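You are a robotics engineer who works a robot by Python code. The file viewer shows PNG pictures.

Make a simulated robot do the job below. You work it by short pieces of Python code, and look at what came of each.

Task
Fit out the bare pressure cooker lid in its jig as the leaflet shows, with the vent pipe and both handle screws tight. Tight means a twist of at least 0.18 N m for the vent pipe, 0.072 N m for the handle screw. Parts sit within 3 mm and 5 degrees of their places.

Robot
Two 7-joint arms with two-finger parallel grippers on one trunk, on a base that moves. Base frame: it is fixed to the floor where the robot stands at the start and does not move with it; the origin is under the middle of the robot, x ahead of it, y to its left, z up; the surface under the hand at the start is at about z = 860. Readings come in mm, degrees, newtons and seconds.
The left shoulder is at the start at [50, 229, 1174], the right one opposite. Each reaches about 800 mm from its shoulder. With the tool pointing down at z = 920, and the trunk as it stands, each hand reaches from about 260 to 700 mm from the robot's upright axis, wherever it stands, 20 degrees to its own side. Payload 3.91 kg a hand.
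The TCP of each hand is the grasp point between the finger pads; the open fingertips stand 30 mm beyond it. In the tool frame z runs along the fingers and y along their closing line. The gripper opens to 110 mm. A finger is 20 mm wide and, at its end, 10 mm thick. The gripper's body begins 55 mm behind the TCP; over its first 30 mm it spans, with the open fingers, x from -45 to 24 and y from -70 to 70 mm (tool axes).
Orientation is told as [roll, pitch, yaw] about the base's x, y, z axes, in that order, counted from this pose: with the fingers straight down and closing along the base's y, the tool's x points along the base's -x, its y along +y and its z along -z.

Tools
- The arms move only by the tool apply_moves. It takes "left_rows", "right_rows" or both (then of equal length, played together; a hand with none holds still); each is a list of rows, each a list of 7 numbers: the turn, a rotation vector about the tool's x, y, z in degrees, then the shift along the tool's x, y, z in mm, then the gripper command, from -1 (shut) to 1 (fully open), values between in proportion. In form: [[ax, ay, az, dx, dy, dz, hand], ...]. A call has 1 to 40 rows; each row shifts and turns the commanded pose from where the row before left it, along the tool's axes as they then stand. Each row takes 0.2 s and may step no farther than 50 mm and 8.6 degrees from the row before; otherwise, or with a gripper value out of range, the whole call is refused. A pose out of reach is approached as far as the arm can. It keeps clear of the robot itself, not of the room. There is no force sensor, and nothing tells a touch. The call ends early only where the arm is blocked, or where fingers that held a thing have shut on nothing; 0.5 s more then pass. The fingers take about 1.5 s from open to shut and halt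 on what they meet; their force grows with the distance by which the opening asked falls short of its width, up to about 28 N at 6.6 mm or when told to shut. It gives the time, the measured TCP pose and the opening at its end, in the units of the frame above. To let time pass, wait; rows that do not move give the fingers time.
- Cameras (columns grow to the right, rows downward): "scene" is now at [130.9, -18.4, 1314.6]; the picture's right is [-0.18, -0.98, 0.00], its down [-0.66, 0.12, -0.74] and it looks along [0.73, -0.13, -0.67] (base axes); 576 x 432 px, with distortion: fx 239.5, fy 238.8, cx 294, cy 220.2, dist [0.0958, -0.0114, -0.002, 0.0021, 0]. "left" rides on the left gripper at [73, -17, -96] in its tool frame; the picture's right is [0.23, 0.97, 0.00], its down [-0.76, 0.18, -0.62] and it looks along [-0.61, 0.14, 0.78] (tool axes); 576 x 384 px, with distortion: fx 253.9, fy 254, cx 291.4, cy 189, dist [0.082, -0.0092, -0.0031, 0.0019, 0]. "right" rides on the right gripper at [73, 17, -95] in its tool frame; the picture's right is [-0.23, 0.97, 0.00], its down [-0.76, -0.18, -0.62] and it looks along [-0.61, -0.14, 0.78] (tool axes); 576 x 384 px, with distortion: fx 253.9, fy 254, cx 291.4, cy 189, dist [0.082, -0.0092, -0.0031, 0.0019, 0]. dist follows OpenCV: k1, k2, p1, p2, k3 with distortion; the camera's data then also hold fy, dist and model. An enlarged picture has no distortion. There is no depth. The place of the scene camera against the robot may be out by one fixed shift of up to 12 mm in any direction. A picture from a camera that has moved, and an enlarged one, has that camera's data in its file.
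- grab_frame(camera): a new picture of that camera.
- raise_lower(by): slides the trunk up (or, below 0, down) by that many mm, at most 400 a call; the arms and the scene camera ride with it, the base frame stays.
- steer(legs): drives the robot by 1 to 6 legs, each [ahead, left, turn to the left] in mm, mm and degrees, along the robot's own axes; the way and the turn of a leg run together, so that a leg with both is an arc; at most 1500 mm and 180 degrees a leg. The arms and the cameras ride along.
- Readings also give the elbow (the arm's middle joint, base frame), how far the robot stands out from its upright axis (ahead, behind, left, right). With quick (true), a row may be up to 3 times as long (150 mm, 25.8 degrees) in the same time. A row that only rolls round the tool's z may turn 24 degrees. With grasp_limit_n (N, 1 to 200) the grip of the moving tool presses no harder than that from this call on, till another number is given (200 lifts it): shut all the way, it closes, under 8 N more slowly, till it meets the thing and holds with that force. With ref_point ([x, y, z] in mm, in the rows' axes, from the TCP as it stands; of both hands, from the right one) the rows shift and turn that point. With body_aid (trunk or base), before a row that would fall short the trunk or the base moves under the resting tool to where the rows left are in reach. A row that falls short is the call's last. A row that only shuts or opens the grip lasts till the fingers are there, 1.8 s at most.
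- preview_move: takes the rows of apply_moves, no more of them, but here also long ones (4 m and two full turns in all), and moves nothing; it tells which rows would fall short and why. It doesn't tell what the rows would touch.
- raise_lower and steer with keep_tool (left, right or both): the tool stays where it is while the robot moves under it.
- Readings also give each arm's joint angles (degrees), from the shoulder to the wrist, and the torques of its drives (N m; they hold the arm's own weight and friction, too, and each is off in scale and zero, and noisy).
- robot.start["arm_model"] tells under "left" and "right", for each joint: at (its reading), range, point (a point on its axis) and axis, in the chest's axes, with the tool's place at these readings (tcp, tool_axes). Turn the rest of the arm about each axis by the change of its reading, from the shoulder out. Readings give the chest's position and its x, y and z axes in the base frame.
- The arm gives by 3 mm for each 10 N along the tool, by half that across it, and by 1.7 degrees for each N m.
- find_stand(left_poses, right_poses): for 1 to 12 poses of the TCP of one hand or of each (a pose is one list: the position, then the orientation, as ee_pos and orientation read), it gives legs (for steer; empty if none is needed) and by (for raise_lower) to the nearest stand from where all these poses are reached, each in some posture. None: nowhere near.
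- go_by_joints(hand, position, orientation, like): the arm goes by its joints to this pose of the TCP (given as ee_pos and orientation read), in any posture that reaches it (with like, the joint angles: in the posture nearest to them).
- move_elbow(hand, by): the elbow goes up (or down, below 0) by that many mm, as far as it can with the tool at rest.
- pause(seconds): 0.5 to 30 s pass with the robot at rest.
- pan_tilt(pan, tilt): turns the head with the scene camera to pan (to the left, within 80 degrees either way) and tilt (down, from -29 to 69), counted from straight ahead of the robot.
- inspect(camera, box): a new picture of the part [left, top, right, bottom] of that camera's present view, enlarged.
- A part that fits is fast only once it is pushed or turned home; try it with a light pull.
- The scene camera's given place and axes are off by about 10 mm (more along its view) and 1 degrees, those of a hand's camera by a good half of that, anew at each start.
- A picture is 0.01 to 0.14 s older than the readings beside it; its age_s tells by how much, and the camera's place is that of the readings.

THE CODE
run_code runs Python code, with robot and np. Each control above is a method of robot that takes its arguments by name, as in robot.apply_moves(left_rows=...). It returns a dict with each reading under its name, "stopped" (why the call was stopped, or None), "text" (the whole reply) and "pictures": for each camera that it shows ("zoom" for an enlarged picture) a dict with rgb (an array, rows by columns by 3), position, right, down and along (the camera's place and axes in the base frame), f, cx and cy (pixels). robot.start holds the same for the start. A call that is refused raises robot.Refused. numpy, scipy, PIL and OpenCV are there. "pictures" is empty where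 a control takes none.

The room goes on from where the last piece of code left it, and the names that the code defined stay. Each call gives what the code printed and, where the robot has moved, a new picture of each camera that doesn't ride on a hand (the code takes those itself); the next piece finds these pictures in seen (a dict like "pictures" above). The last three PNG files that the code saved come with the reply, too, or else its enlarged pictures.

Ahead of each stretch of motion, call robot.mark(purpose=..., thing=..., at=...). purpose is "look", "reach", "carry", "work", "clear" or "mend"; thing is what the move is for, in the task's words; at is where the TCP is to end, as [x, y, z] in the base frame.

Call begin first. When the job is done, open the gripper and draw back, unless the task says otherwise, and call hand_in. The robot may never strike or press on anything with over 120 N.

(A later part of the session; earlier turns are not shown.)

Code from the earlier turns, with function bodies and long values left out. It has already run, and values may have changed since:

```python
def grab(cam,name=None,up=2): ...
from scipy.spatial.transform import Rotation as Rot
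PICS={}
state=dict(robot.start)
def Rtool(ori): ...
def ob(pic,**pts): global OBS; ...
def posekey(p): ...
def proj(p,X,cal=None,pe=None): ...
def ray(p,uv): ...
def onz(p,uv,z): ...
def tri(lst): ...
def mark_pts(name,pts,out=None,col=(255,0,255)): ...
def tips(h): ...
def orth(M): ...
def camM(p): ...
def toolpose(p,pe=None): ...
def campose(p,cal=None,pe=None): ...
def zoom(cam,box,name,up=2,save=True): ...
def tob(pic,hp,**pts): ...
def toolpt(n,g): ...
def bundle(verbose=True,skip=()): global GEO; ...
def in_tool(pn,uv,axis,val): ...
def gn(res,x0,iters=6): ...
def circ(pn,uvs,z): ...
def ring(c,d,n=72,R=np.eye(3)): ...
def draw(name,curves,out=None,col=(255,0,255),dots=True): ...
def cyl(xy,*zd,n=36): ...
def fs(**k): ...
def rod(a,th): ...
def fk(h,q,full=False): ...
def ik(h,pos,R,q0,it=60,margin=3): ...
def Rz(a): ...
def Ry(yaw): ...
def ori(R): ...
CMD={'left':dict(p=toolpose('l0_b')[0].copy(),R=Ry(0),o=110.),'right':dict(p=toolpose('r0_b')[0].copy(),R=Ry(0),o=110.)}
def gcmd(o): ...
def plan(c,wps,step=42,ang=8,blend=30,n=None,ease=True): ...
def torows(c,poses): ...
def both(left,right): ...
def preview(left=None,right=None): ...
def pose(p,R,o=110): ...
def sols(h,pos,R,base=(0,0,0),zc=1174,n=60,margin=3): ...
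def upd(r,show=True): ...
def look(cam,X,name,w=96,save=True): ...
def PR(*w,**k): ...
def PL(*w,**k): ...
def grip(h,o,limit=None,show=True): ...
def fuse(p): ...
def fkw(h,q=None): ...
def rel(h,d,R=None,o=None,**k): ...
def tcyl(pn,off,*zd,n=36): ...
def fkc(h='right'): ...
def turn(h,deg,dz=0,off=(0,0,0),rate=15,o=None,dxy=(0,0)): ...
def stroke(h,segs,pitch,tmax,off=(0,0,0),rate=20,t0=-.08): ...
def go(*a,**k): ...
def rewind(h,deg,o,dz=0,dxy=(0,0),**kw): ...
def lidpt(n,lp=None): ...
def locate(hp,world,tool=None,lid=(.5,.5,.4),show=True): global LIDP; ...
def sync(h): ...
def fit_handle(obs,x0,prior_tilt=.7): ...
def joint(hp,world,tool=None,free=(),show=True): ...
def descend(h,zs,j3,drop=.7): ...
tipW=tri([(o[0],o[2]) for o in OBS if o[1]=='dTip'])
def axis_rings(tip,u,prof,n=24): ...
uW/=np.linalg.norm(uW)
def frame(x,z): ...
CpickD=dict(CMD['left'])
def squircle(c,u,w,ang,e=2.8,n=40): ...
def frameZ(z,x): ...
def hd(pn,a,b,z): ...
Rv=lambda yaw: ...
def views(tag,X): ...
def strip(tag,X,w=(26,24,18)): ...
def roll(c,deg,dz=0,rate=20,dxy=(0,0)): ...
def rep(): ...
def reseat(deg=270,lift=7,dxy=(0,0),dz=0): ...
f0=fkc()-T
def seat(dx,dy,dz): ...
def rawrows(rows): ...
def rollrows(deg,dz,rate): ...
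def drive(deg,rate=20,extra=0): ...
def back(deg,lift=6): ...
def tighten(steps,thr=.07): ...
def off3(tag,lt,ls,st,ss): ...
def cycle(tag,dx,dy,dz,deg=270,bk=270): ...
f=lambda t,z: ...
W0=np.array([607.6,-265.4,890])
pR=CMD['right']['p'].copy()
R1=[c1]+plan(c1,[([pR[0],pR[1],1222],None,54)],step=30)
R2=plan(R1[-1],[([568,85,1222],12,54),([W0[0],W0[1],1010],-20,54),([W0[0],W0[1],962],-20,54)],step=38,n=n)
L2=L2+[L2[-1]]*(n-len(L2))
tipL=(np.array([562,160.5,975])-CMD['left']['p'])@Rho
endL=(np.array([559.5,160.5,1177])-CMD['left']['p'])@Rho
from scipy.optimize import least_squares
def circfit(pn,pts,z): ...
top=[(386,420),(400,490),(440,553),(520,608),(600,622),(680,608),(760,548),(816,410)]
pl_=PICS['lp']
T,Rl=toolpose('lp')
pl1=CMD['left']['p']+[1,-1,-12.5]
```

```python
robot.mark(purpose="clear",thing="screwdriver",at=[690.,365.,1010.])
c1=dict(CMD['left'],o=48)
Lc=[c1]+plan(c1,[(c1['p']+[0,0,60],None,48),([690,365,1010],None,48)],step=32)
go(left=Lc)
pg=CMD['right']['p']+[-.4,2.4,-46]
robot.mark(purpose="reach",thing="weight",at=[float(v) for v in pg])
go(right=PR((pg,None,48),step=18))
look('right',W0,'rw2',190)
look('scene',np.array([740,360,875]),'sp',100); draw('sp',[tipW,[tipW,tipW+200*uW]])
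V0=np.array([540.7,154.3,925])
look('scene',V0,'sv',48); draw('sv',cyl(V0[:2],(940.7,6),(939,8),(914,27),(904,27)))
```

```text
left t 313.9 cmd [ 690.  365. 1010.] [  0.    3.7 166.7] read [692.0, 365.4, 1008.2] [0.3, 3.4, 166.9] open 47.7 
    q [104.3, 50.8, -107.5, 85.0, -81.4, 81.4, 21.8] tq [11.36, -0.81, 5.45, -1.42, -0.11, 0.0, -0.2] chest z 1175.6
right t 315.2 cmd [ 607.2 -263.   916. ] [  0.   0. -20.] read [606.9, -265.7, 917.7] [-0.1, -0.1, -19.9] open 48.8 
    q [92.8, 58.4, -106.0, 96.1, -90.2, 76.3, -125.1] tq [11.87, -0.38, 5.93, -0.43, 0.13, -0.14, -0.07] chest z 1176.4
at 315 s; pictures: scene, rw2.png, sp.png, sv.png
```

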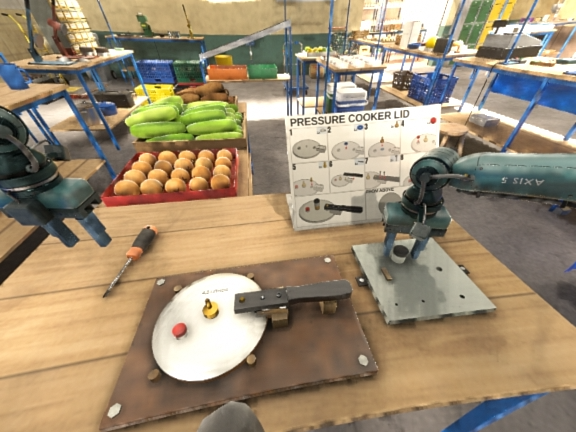

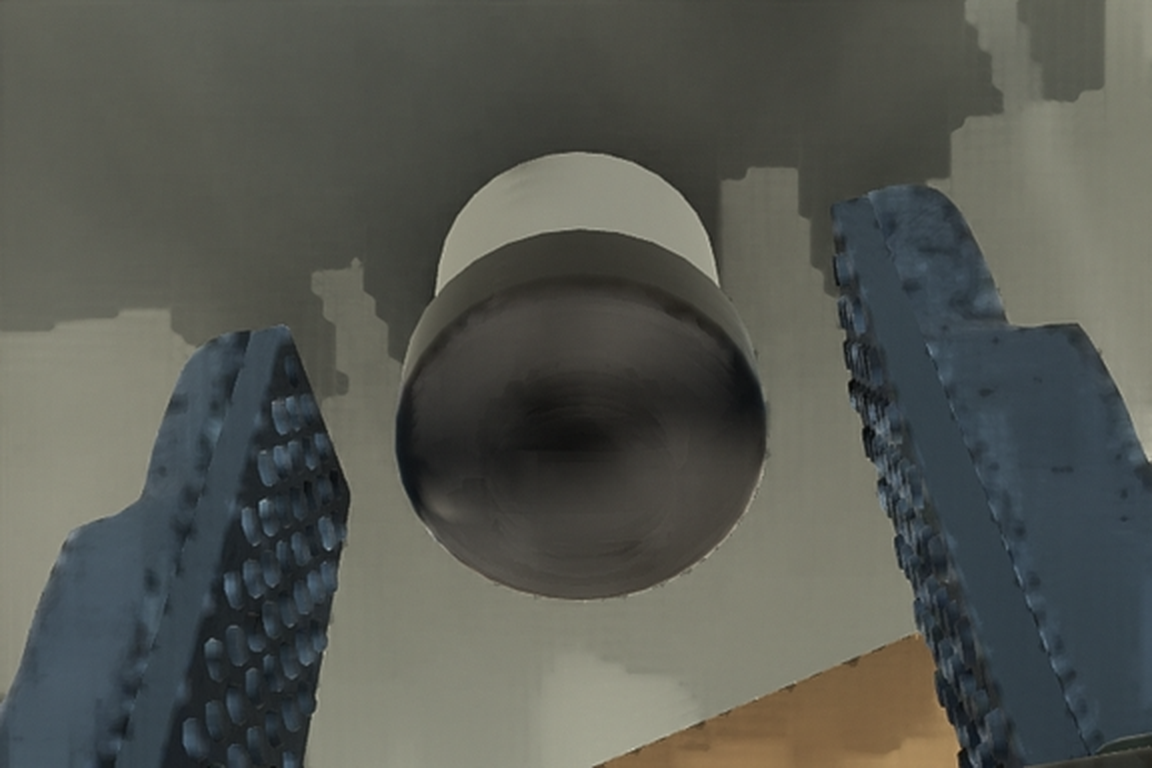

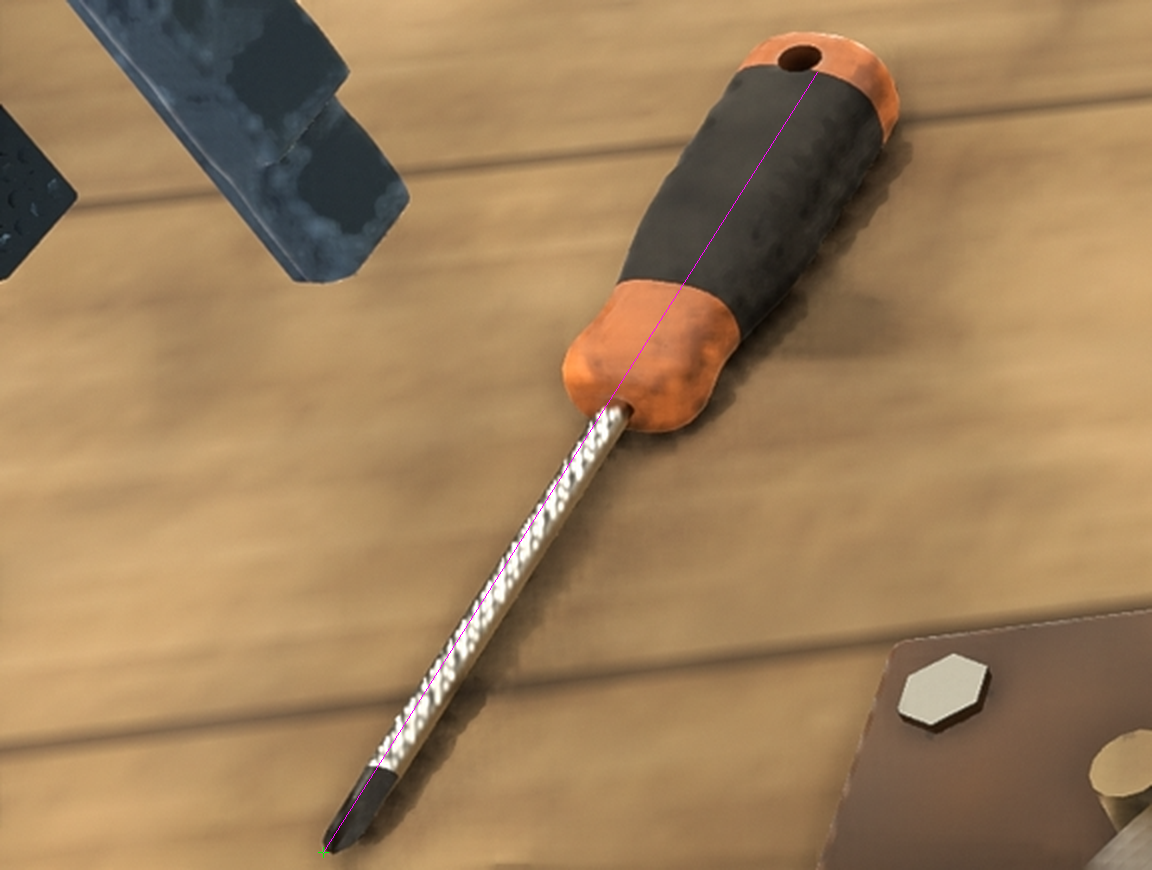

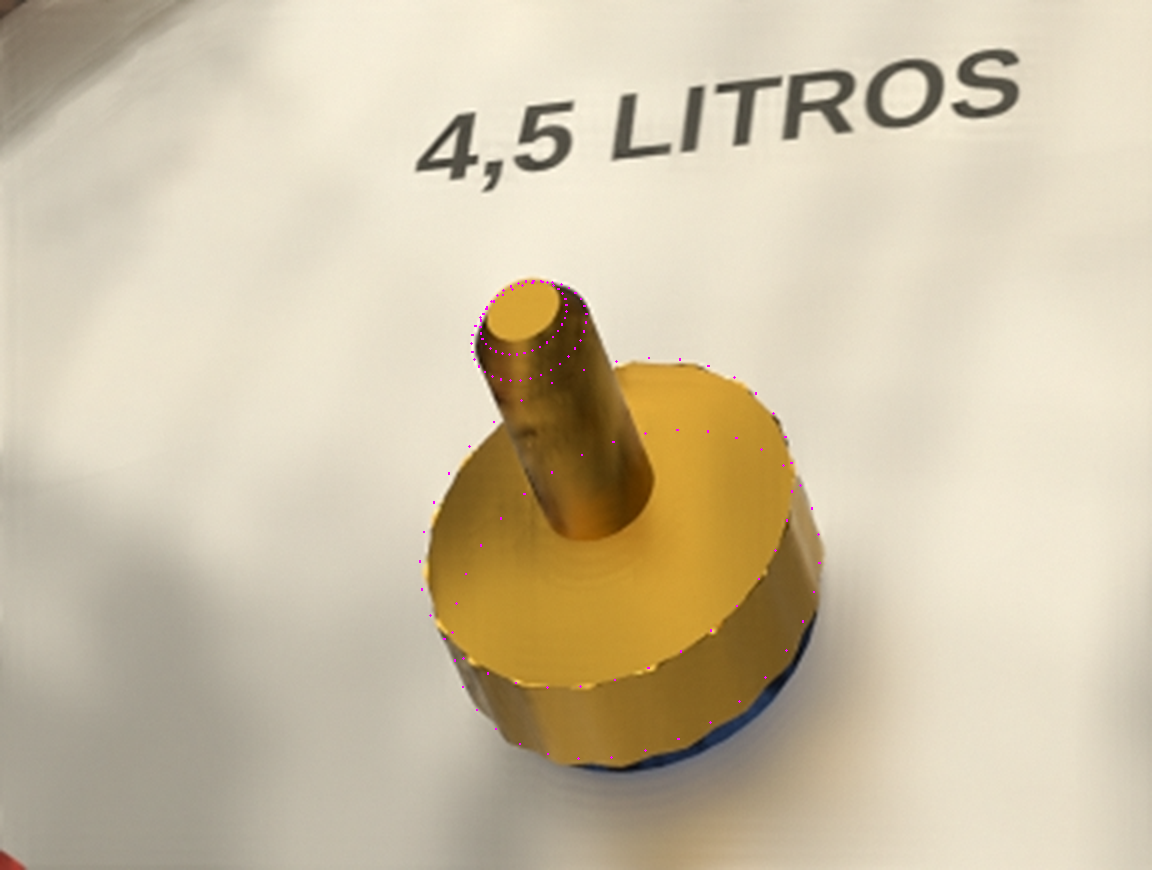

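```python
T,Rr_=toolpose('rw2')
c,d,e=circfit('rw2',[(397,440),(410,495),(450,553),(510,588),(580,599),(650,586),(710,551),(752,495),(767,430),(580,277)],902.5)
print(c,d,e,(np.r_[c,902.5]-T)@Rr_)
c2,d2,e2=circfit('rw2',[(578,151),(510,169),(466,206),(445,245),(645,168),(690,207),(711,247)],872)
print(c2,d2,e2,(np.r_[c2,872]-T)@Rr_)
off=(np.r_[c,902.5]-T); off[2]=0
print(off)
assert np.linalg.norm(off)<4
cR=CMD['right']
rows=[dict(cR,p=cR['p']+off*.7,o=42),dict(cR,p=cR['p']+off*.7,o=0)] if np.linalg.norm(off)>1 else [dict(cR,o=0)]
go(right=rows,grasp_limit_n=200)
look('right',W0,'rw3',190)
```

```text
[ 607.63 -265.27] 32.036695811274306 0.22093831482740356 [-0.56  0.29 14.91]
[ 607.12 -264.96] 27.872027166844102 0.08605756412323018 [ 0.06  0.47 45.41]
[0.63 0.04 0.  ]
right t 316.0 cmd [ 607.2 -263.   916. ] [  0.   0. -20.] read [606.9, -265.7, 917.5] [-0.1, -0.2, -19.9] open 30.7 
    q [92.7, 58.4, -106.0, 96.1, -90.2, 76.3, -125.1] tq [11.91, -0.51, 5.61, -0.64, 0.12, -0.02, -0.03] chest z 1176.4
at 316 s; pictures: scene, rw3.png
```

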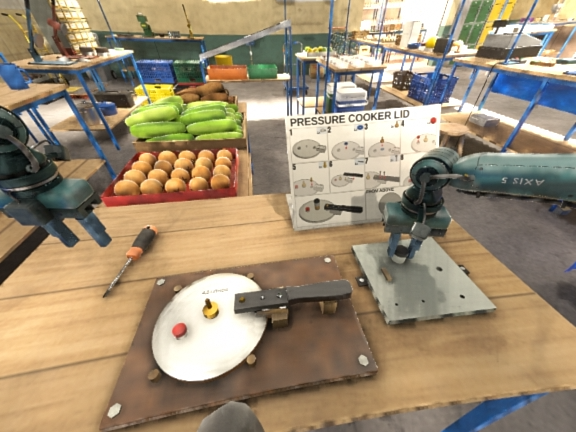

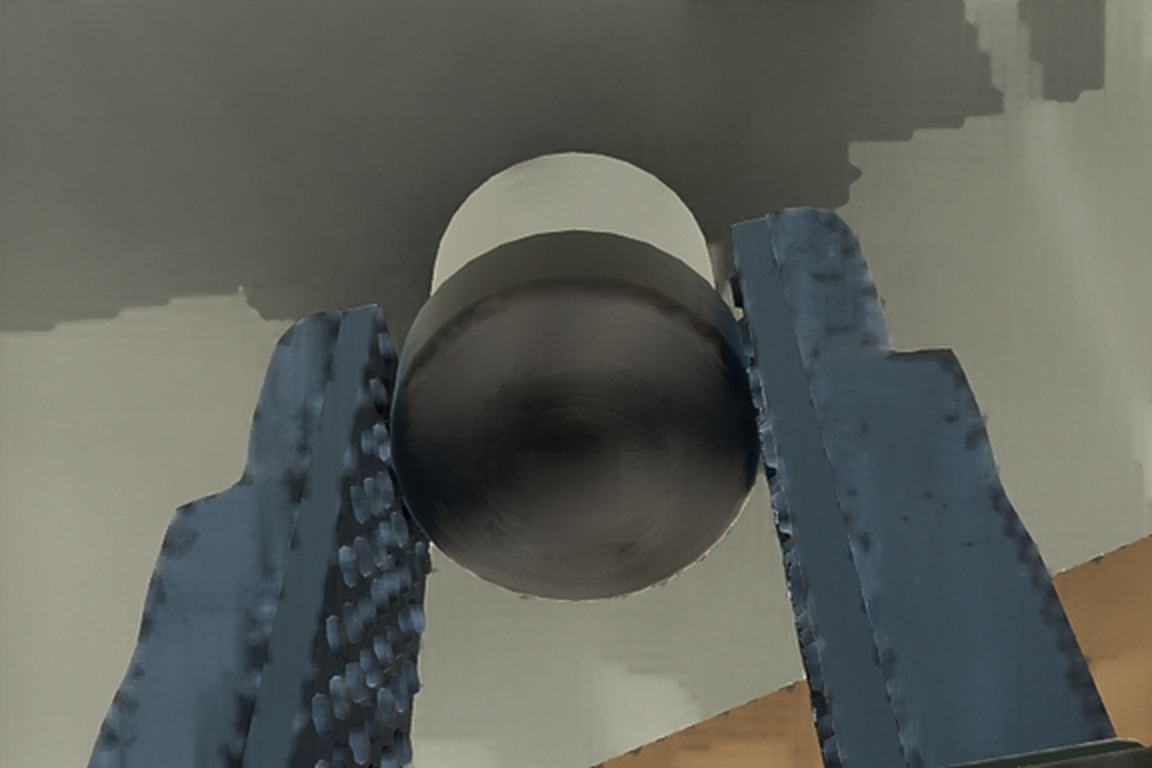

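```python
V0=np.array([540.6,154.1,925])
sync('right'); print(CMD['right']['p'])
p0=CMD['right']['p'].copy()
robot.mark(purpose="carry",thing="weight",at=[540.6,154.1,964.])
Rw=PR((p0+[0,0,70],),(np.r_[(p0+(V0-p0)*.2)[:2],1015],),([V0[0],V0[1],1018],),([V0[0],V0[1],995],),step=36,blend=22)
print(len(Rw)); go(right=Rw)
look('right',V0+[0,0,15],'rv',150); look('scene',V0+[0,0,20],'sv',64); look('left',V0+[0,0,20],'lv',110)
```

```text
[ 607.   -265.38  917.25]
17
right t 320.0 cmd [540.6 154.1 995. ] [  0.    0.  -19.9] read [538.9, 155.8, 994.3] [0.0, -0.2, -19.9] open 30.7 
    q [99.1, -1.6, -97.9, 87.8, -80.7, 82.4, -74.4] tq [13.38, 0.88, 6.06, -1.38, 0.13, -0.09, -0.07] chest z 1176.0
at 320 s; pictures: scene, rv.png, sv.png, lv.png
```

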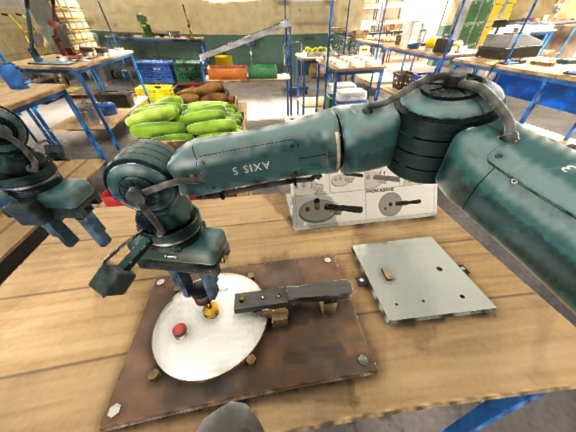

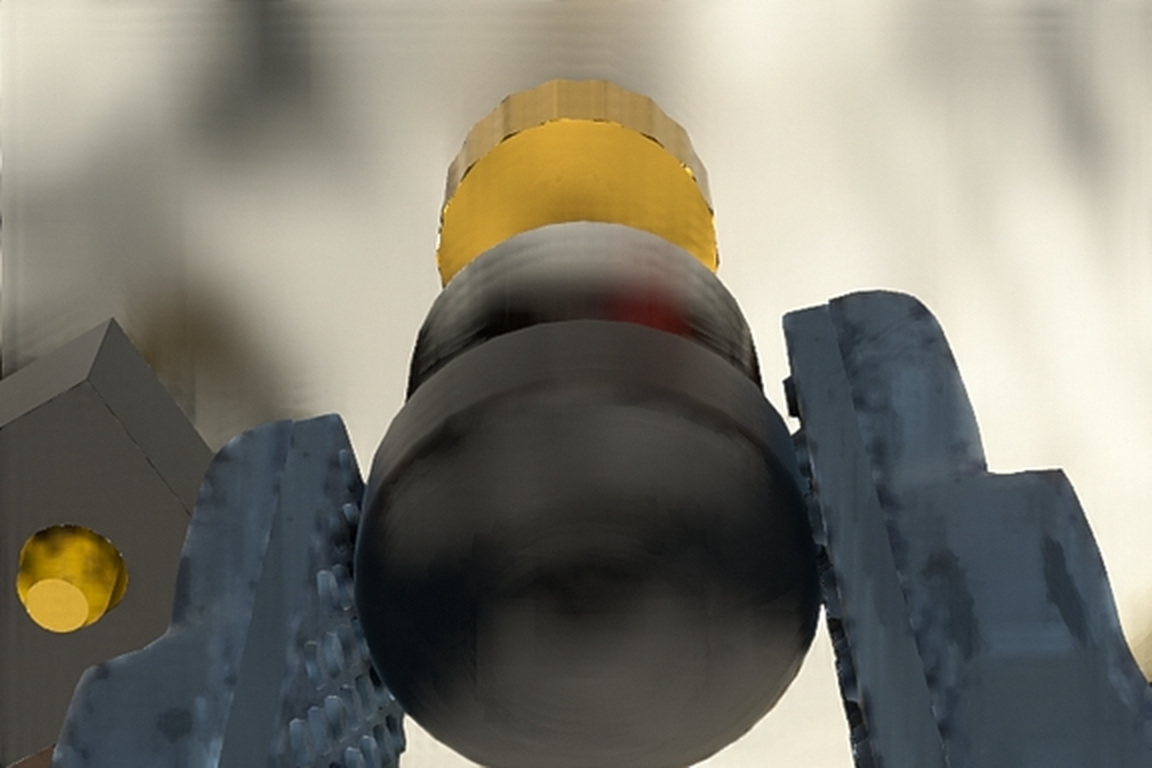

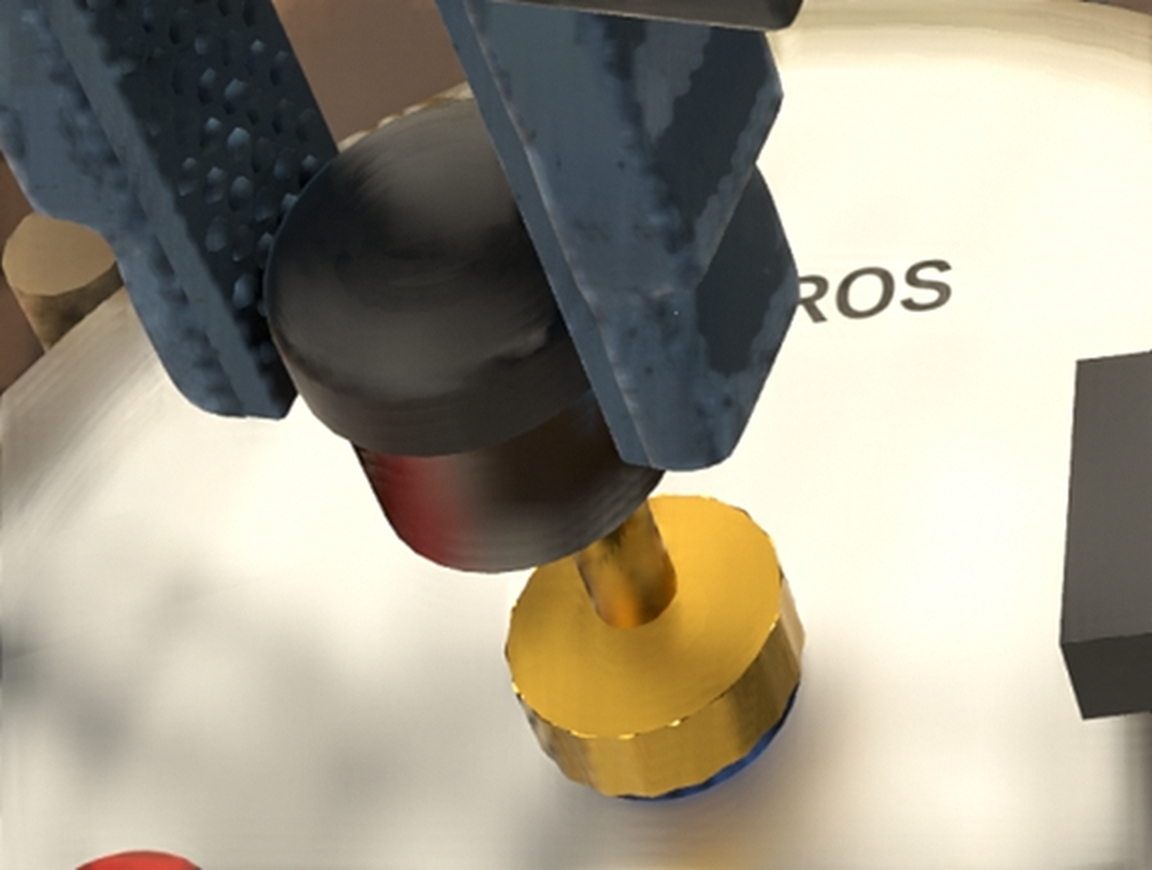

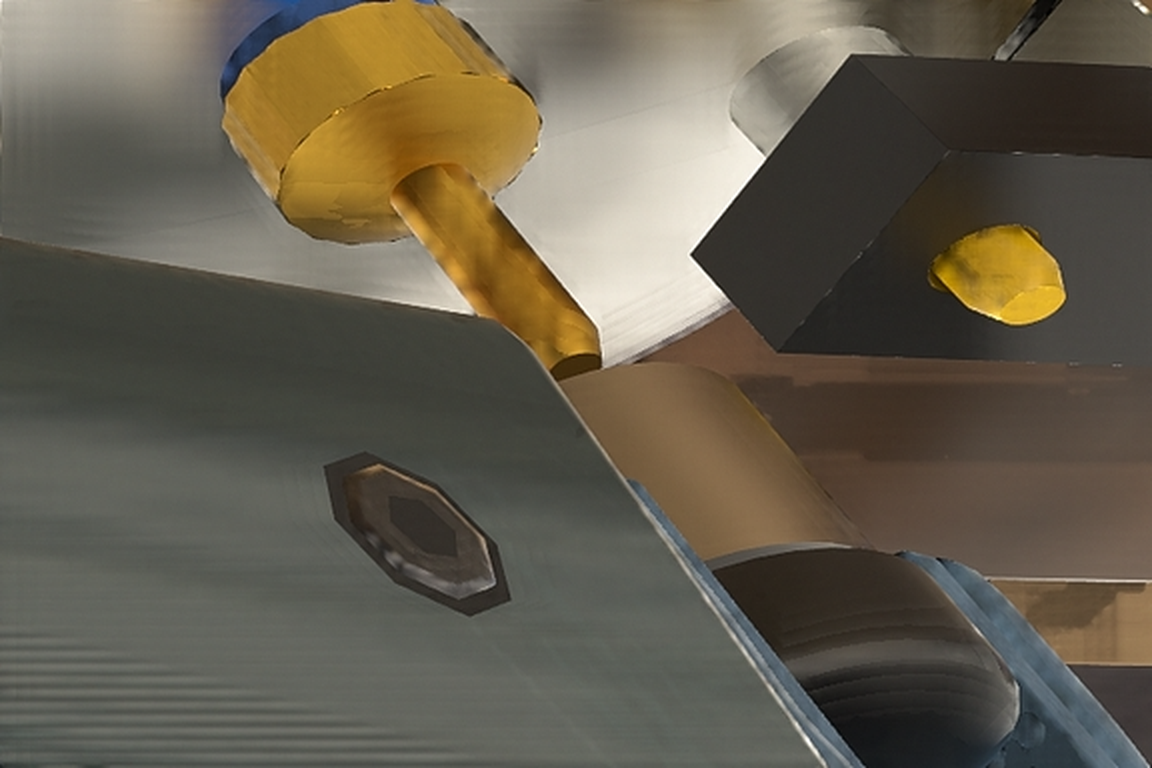

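```python
T,Rr_=toolpose('rv'); print(T)
vb=[(439,240),(446,205),(466,168),(500,141),(538,124),(580,119),(620,123),(660,144),(692,173),(711,210),(718,255)]
wb=[(410,375),(422,330),(445,287),(480,255),(530,230),(582,222),(635,229),(685,252),(720,281),(748,330),(760,375)]
zb=T[2]-45.4
a=circfit('rv',vb,914); b=circfit('rv',wb,zb); print('right: vent',a,'weight',b,'off',a[0]-b[0])
svb=[(505,650),(513,688),(535,716),(560,731),(600,738),(630,736),(676,723),(720,696),(755,660),(775,622),(781,580),(770,540),(745,512),(710,497),(512,612)]
swb=[(392,525),(415,551),(450,567),(490,573),(530,568),(575,552),(615,529),(648,497)]
a2=circfit('sv',svb,914); 
for z in (zb-1,zb,zb+1):
    b2=circfit('sv',swb,z); print(z,'scene: vent',a2,'weight',b2,'off',a2[0]-b2[0])
draw('sv',cyl(a2[0],(914,26.5),(914,8),(zb,28),(zb+21.5,32),(zb+30.5,32)))
draw('rv',cyl(a[0],(914,26.5),(zb,28),(zb+21.5,32),(zb+30.5,32)))
```

```text
[538.22 156.08 993.95]
right: vent (array([540.99, 154.1 ]), np.float64(26.731362697030484), np.float64(0.20486276995081987)) weight (array([538.46, 156.01]), np.float64(28.05149730289453), np.float64(0.11338611267108867)) off [ 2.53 -1.91]
947.5506088293138 scene: vent (array([540.56, 154.21]), np.float64(26.71091547599001), np.float64(0.11378185095300708)) weight (array([539.23, 156.88]), np.float64(27.932817599182393), np.float64(0.06491707097327293)) off [ 1.33 -2.67]
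948.5506088293138 scene: vent (array([540.56, 154.21]), np.float64(26.71091547599001), np.float64(0.11378185095300708)) weight (array([538.51, 156.6 ]), np.float64(27.856418992638698), np.float64(0.064739517307423)) off [ 2.05 -2.39]
949.5506088293138 scene: vent (array([540.56, 154.21]), np.float64(26.71091547599001), np.float64(0.11378185095300708)) weight (array([537.79, 156.31]), np.float64(27.78002038584129), np.float64(0.06456196366518796)) off [ 2.76 -2.11]
at 320 s; pictures: sv.png, rv.png
```

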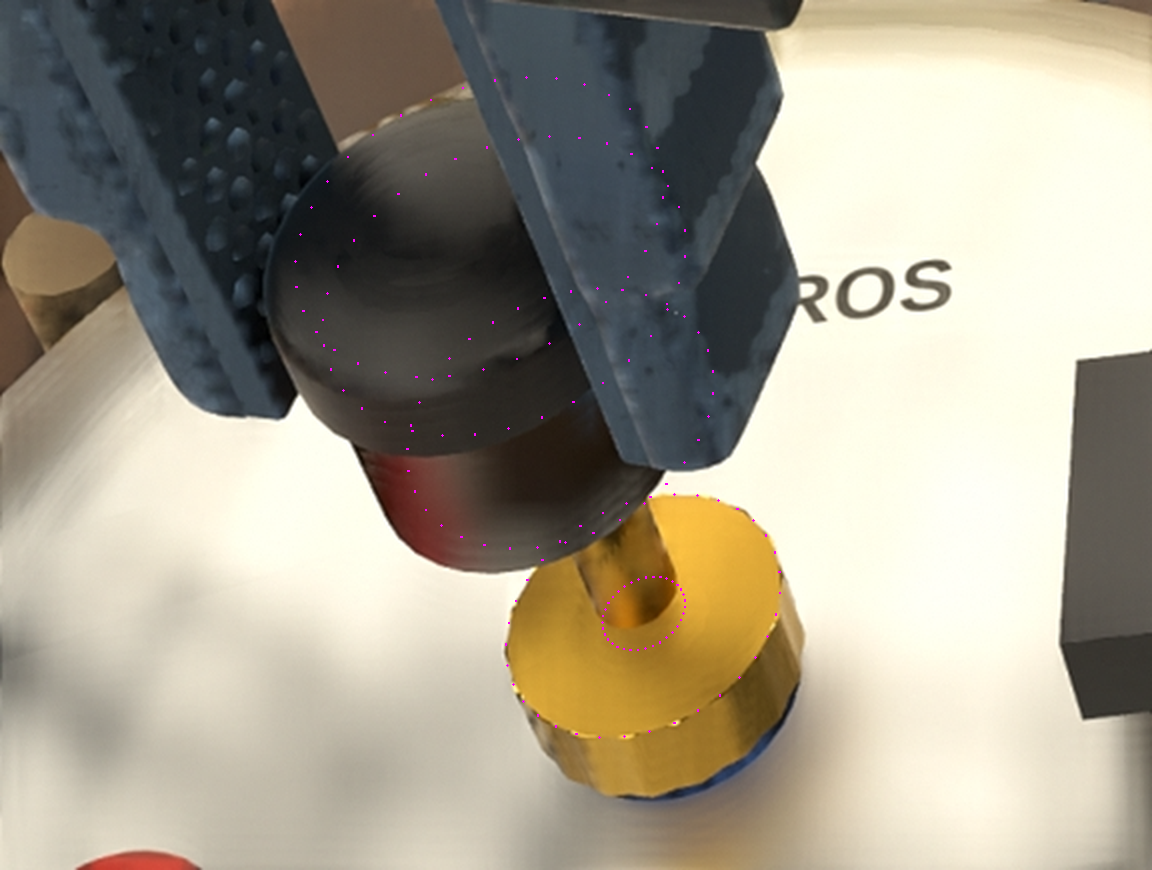

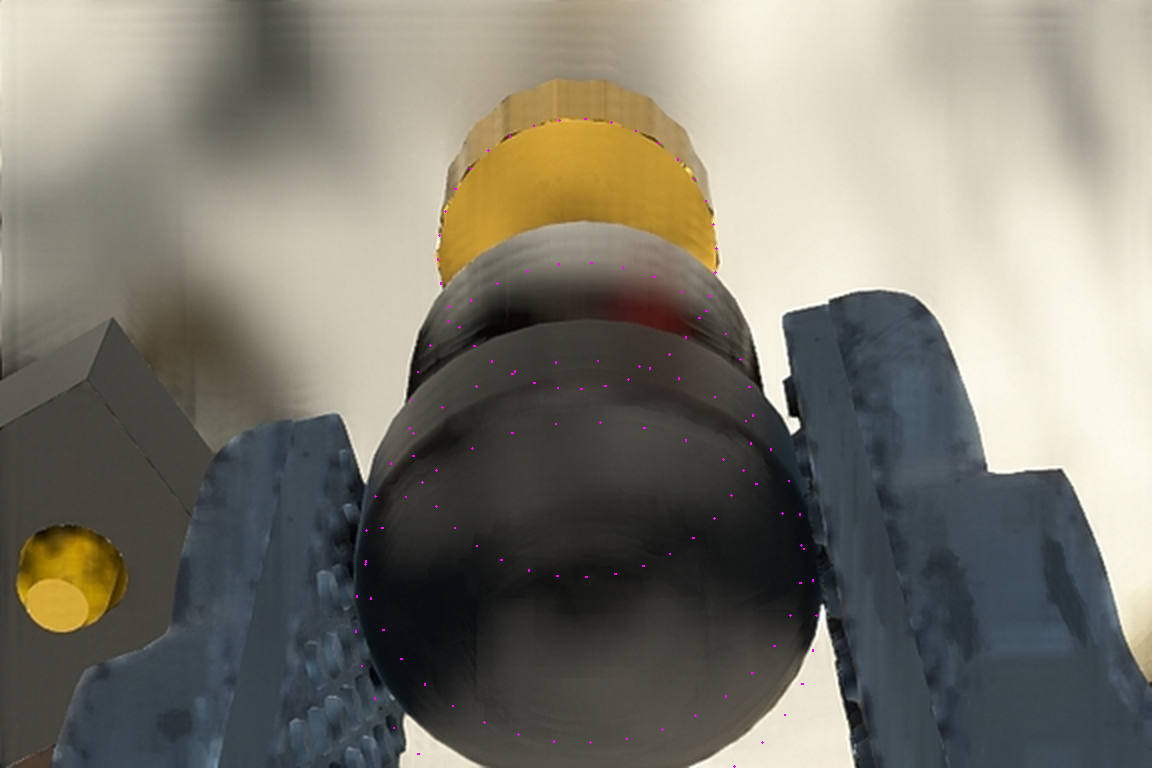

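```python
go(right=rel('right',[1.8,-1.6,-5],step=4))
look('right',V0+[0,0,15],'rv',150); look('scene',V0+[0,0,20],'sv',64)
T,Rr_=toolpose('rv'); print(T); zb=T[2]-45.4
draw('sv',cyl(a2[0],(914,26.5),(917,8),(zb,28),(zb+21.5,32)))
```

```text
right t 320.9 cmd [542.4 152.5 990. ] [  0.    0.  -19.9] read [541.7, 154.5, 989.5] [-0.1, -0.1, -19.9] open 30.7 
    q [98.6, -1.4, -98.3, 87.5, -81.1, 82.1, -75.0] tq [13.42, 0.42, 6.04, -1.13, 0.08, -0.16, -0.02] chest z 1176.0
[541.8  153.52 989.63]
at 321 s; pictures: scene, rv.png, sv.png
```

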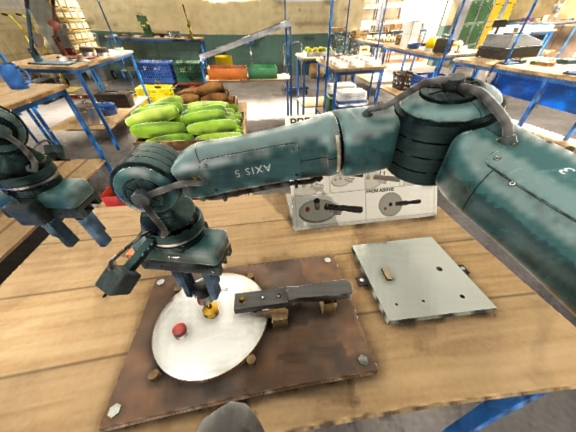

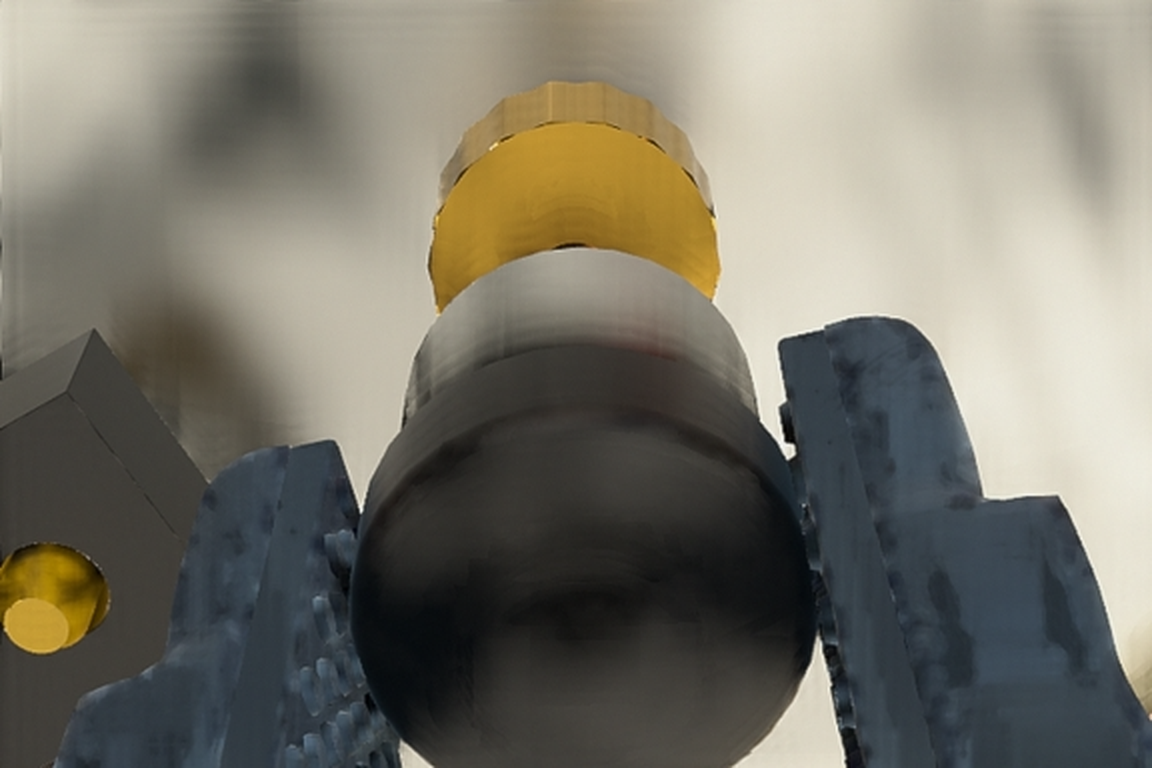

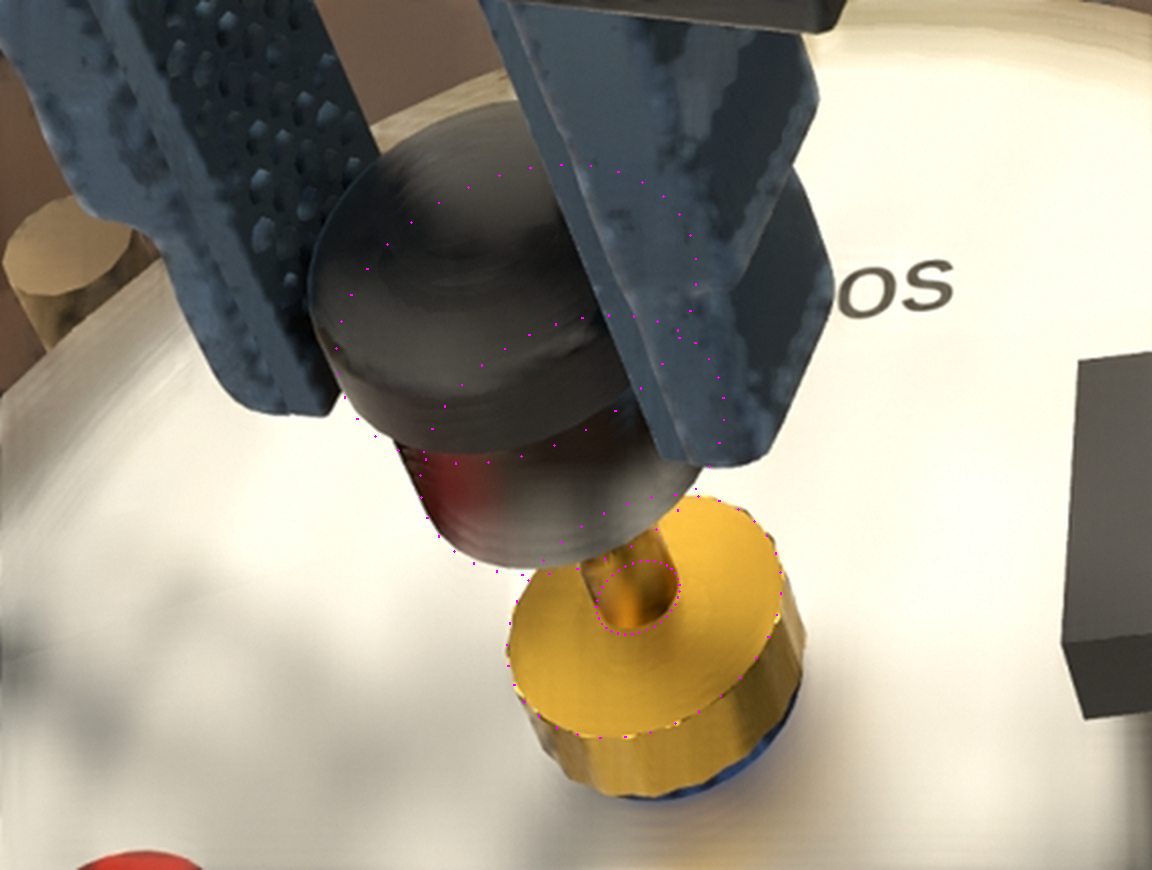

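```python
vb=[(428,263),(433,222),(456,180),(494,146),(530,130),(575,122),(615,127),(655,145),(690,177),(710,215),(720,268)]
wb=[(404,408),(417,356),(440,313),(475,281),(525,256),(577,248),(630,255),(680,278),(714,305),(743,356),(756,405)]
a=circfit('rv',vb,914); b=circfit('rv',wb,zb); print('right: vent',a,'weight',b,'off',a[0]-b[0])
swb=[(433,520),(456,547),(490,563),(532,569),(572,563),(616,548),(655,525),(688,492)]
a2=circfit('sv',[(u+1.3,v) for u,v in svb],914); b2=circfit('sv',swb,zb); print('scene',a2,b2,a2[0]-b2[0])
```

```text
right: vent (array([541.75, 153.22]), np.float64(26.996515598632556), np.float64(0.10505058448601545)) weight (array([541.99, 153.35]), np.float64(28.156475050349847), np.float64(0.13663605823315272)) off [-0.24 -0.13]
scene (array([540.62, 154.19]), np.float64(26.708983763942566), np.float64(0.1138793172858712)) (array([541.17, 154.25]), np.float64(27.865692593566592), np.float64(0.08280576317966926)) [-0.55 -0.07]
at 321 s; pictures: none, as the robot has not moved
```

```python
r=go(right=rel('right',[-.3,0,-10],step=4))
print(fkc()-f0)
if r['right_joint torques'][2]>5.2:
    hit=descend('right',[971,968],6.05,.7); print(hit)
look('right',V0+[0,0,5],'rv',170); look('scene',V0+[0,0,10],'sv',64); look('left',V0+[0,0,0],'lv',80)
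print(toolpose('rv')[0])
```

```text
right t 321.9 cmd [542.1 152.5 980. ] [  0.    0.  -19.9] read [542.1, 153.3, 980.7] [-0.1, -0.1, -19.9] open 30.7 
    q [97.7, -1.4, -99.1, 87.4, -81.8, 81.3, -75.0] tq [13.41, 0.39, 5.94, -1.71, -0.03, -0.11, -0.06] chest z 1176.0
[541.98 153.42 979.72]
971 read [542.1, 153.0, 971.7] fk [542.98 153.59 970.4 ] tq [13.6, 1.56, 5.11, -1.75, -0.49, 0.38, -0.05] open 30.7
True
[542.2  152.97 971.06]
at 323 s; pictures: scene, rv.png, sv.png, lv.png
```

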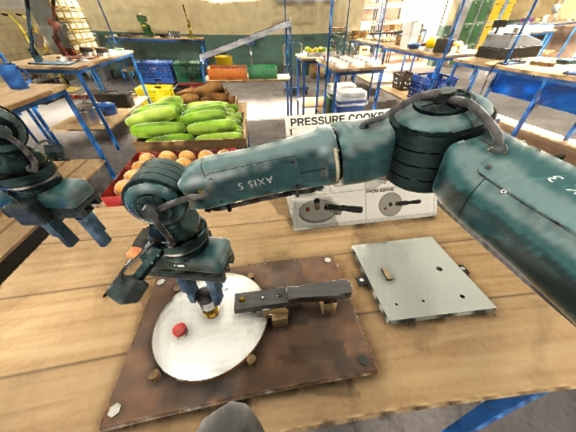

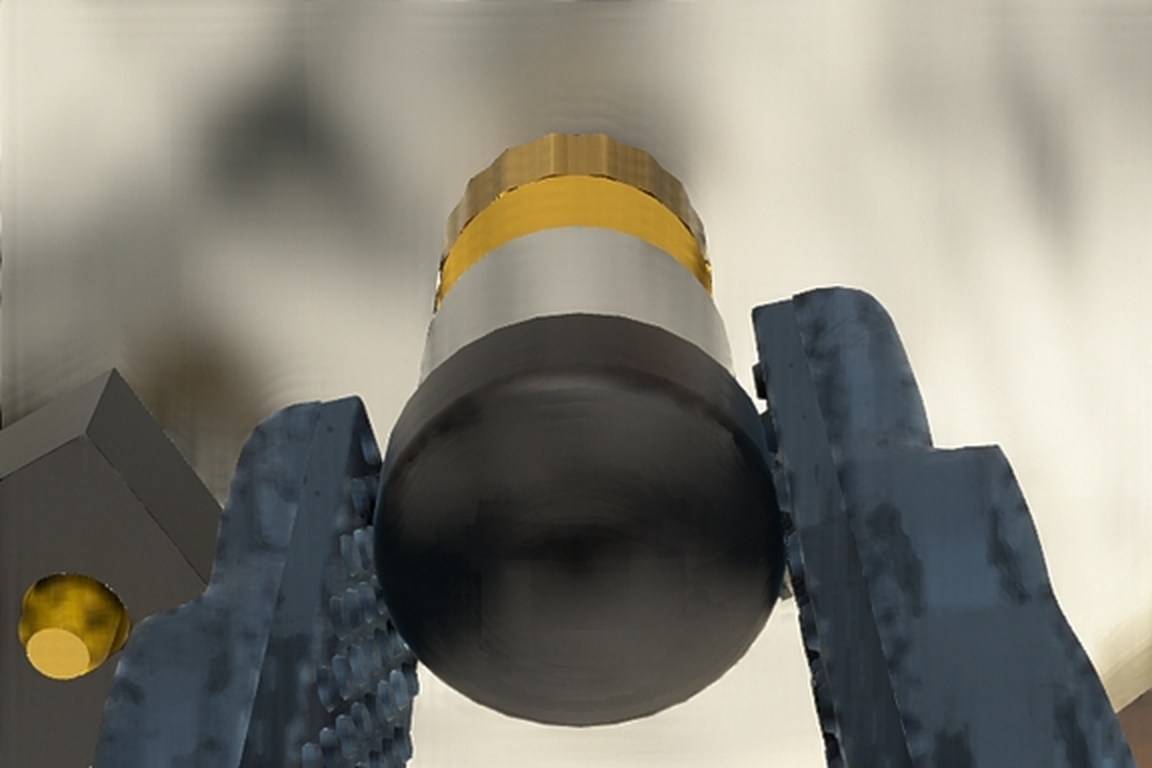

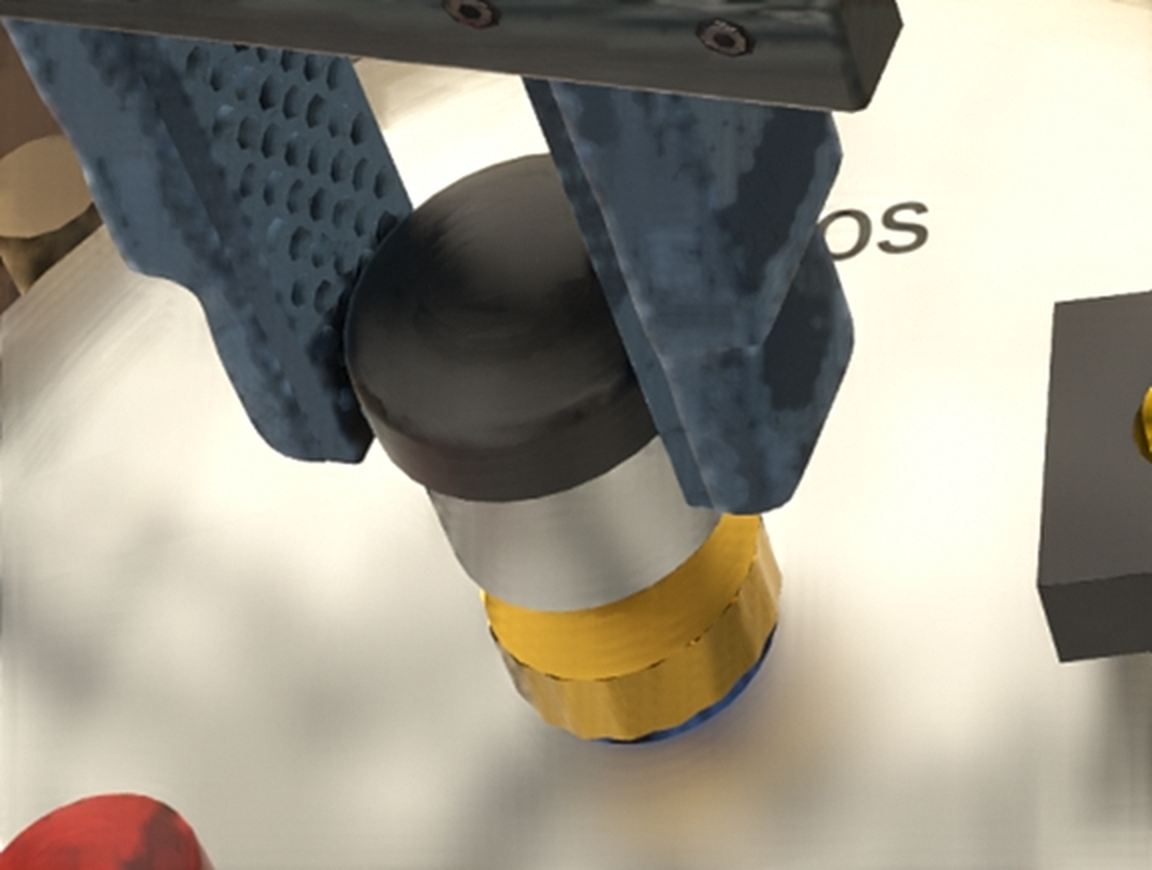

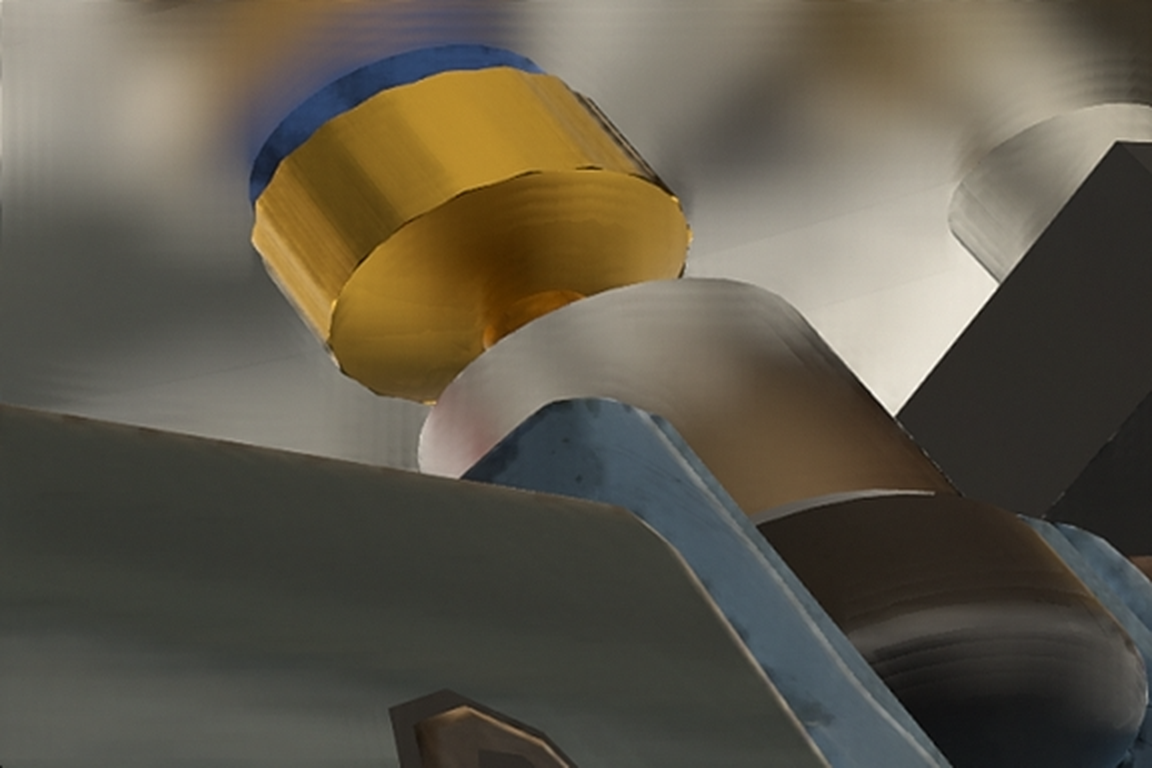

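```python
def jac(h='right'):
    m=robot.start['arm_model'][h]; q=np.array(state[h+'_joint angles'])-np.array(m['at'])
    P=np.array(m['point'],float); A=np.array(m['axis'],float); t=np.array(m['tcp'],float); Z=np.array(m['tool_axes'],float)
    for i in range(7):
        Rq=Rot.from_rotvec(A[i]/np.linalg.norm(A[i])*np.radians(q[i])).as_matrix()
        P[i+1:]=(P[i+1:]-P[i])@Rq.T+P[i]; A[i+1:]=A[i+1:]@Rq.T; t=Rq@(t-P[i])+P[i]; Z=Z@Rq.T
    return P,A,t
def force(tq0,dz=35):
    P,A,t=jac(); c=t-[0,0,dz]; J=np.array([np.cross(A[i],c-P[i]) for i in range(7)])/1000
    w=1/np.array([.25,.25,.15,.2,.05,.05,.03]); d=np.array(state['right_joint torques'])-tq0
    F=-np.linalg.lstsq(J*w[:,None],d*w,rcond=None)[0]; return F,(d+J@F)
tq0=np.array([13.4,.55,6.02,-1.35,.1,-.12,-.05])
print(force(tq0))
T,Rr_=toolpose('rv'); zb=T[2]-45.4
draw('sv',cyl([540.6,154.2],(914,26.7),(zb,28),(zb+21.5,32)))
```

```text
(array([-2.31,  2.2 ,  0.85]), array([-0.06, -0.37,  0.07,  0.33, -0.06,  0.03,  0.  ]))
at 323 s; pictures: sv.png
```

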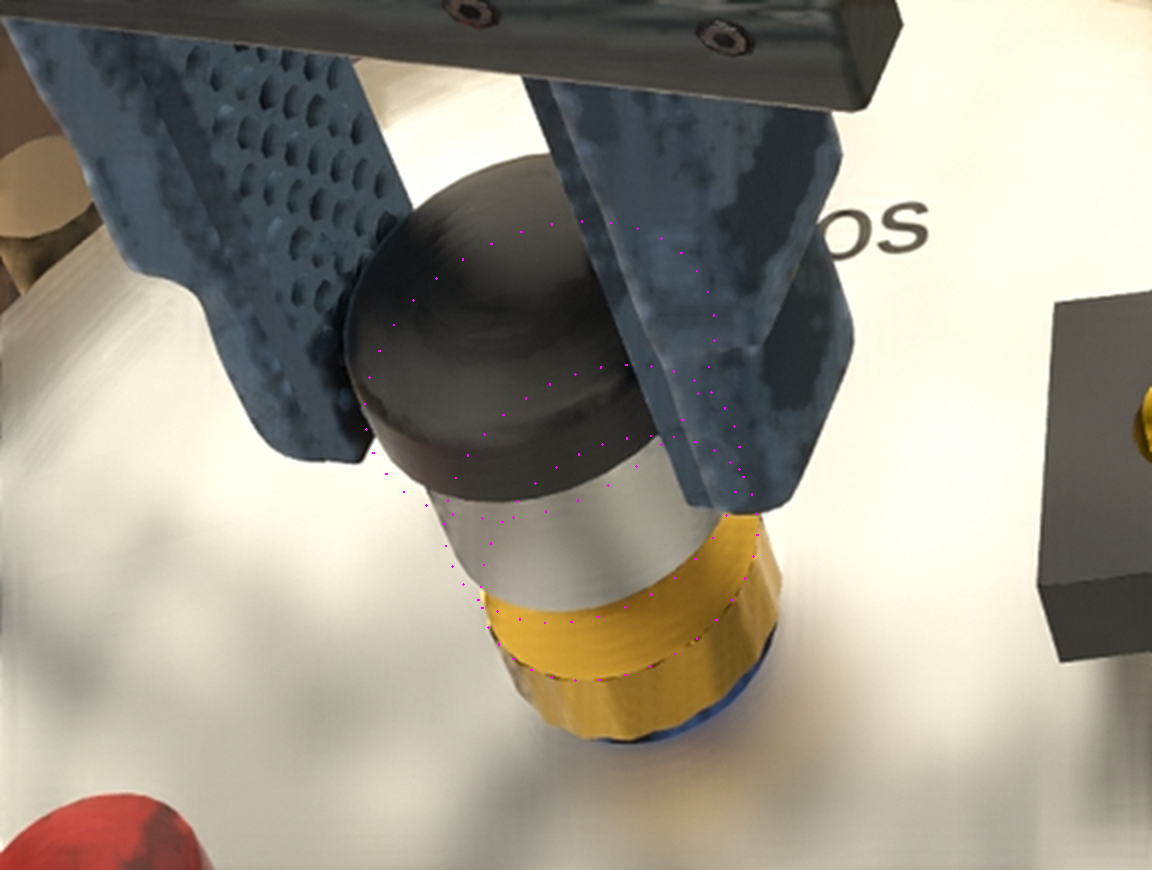

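```python
d=[-.9,.6,-3]
for i in range(4):
    go(right=rel('right',d,step=3),show=False); F,_=force(tq0)
    print(CMD['right']['p'],state['right_ee_pos'],fkc()-f0,state['right_joint torques'],F)
    if F[2]>2.5: break
    d=[0,0,-2]
look('right',V0+[0,0,5],'rv',170); look('scene',V0+[0,0,10],'sv',64); look('left',V0+[0,0,0],'lv',80)
T,Rr_=toolpose('rv'); zb=T[2]-45.4; print(T,zb)
draw('sv',cyl([540.6,154.2],(914,26.7),(zb,28),(zb+21.5,32)))
```

```text
[541.2 153.1 968. ] [542.8, 154.6, 967.9] [541.58 153.37 966.49] [13.54, 0.22, 5.68, -1.78, -0.08, -0.02, -0.02] [-0.74  0.34  0.54]
[541.2 153.1 966. ] [542.6, 155.0, 966.9] [541.56 153.69 965.89] [12.96, 0.26, 5.77, -1.52, 0.0, -0.04, -0.04] [-0.32  0.21  0.88]
[541.2 153.1 964. ] [542.6, 154.9, 966.9] [542.23 153.76 965.89] [10.58, 0.56, 3.63, -0.72, 0.14, 0.32, -0.04] [0.46 1.79 6.72]
[542.21 154.49 967.1 ] 921.6981466567566
at 325 s; pictures: scene, rv.png, lv.png, sv.png
```

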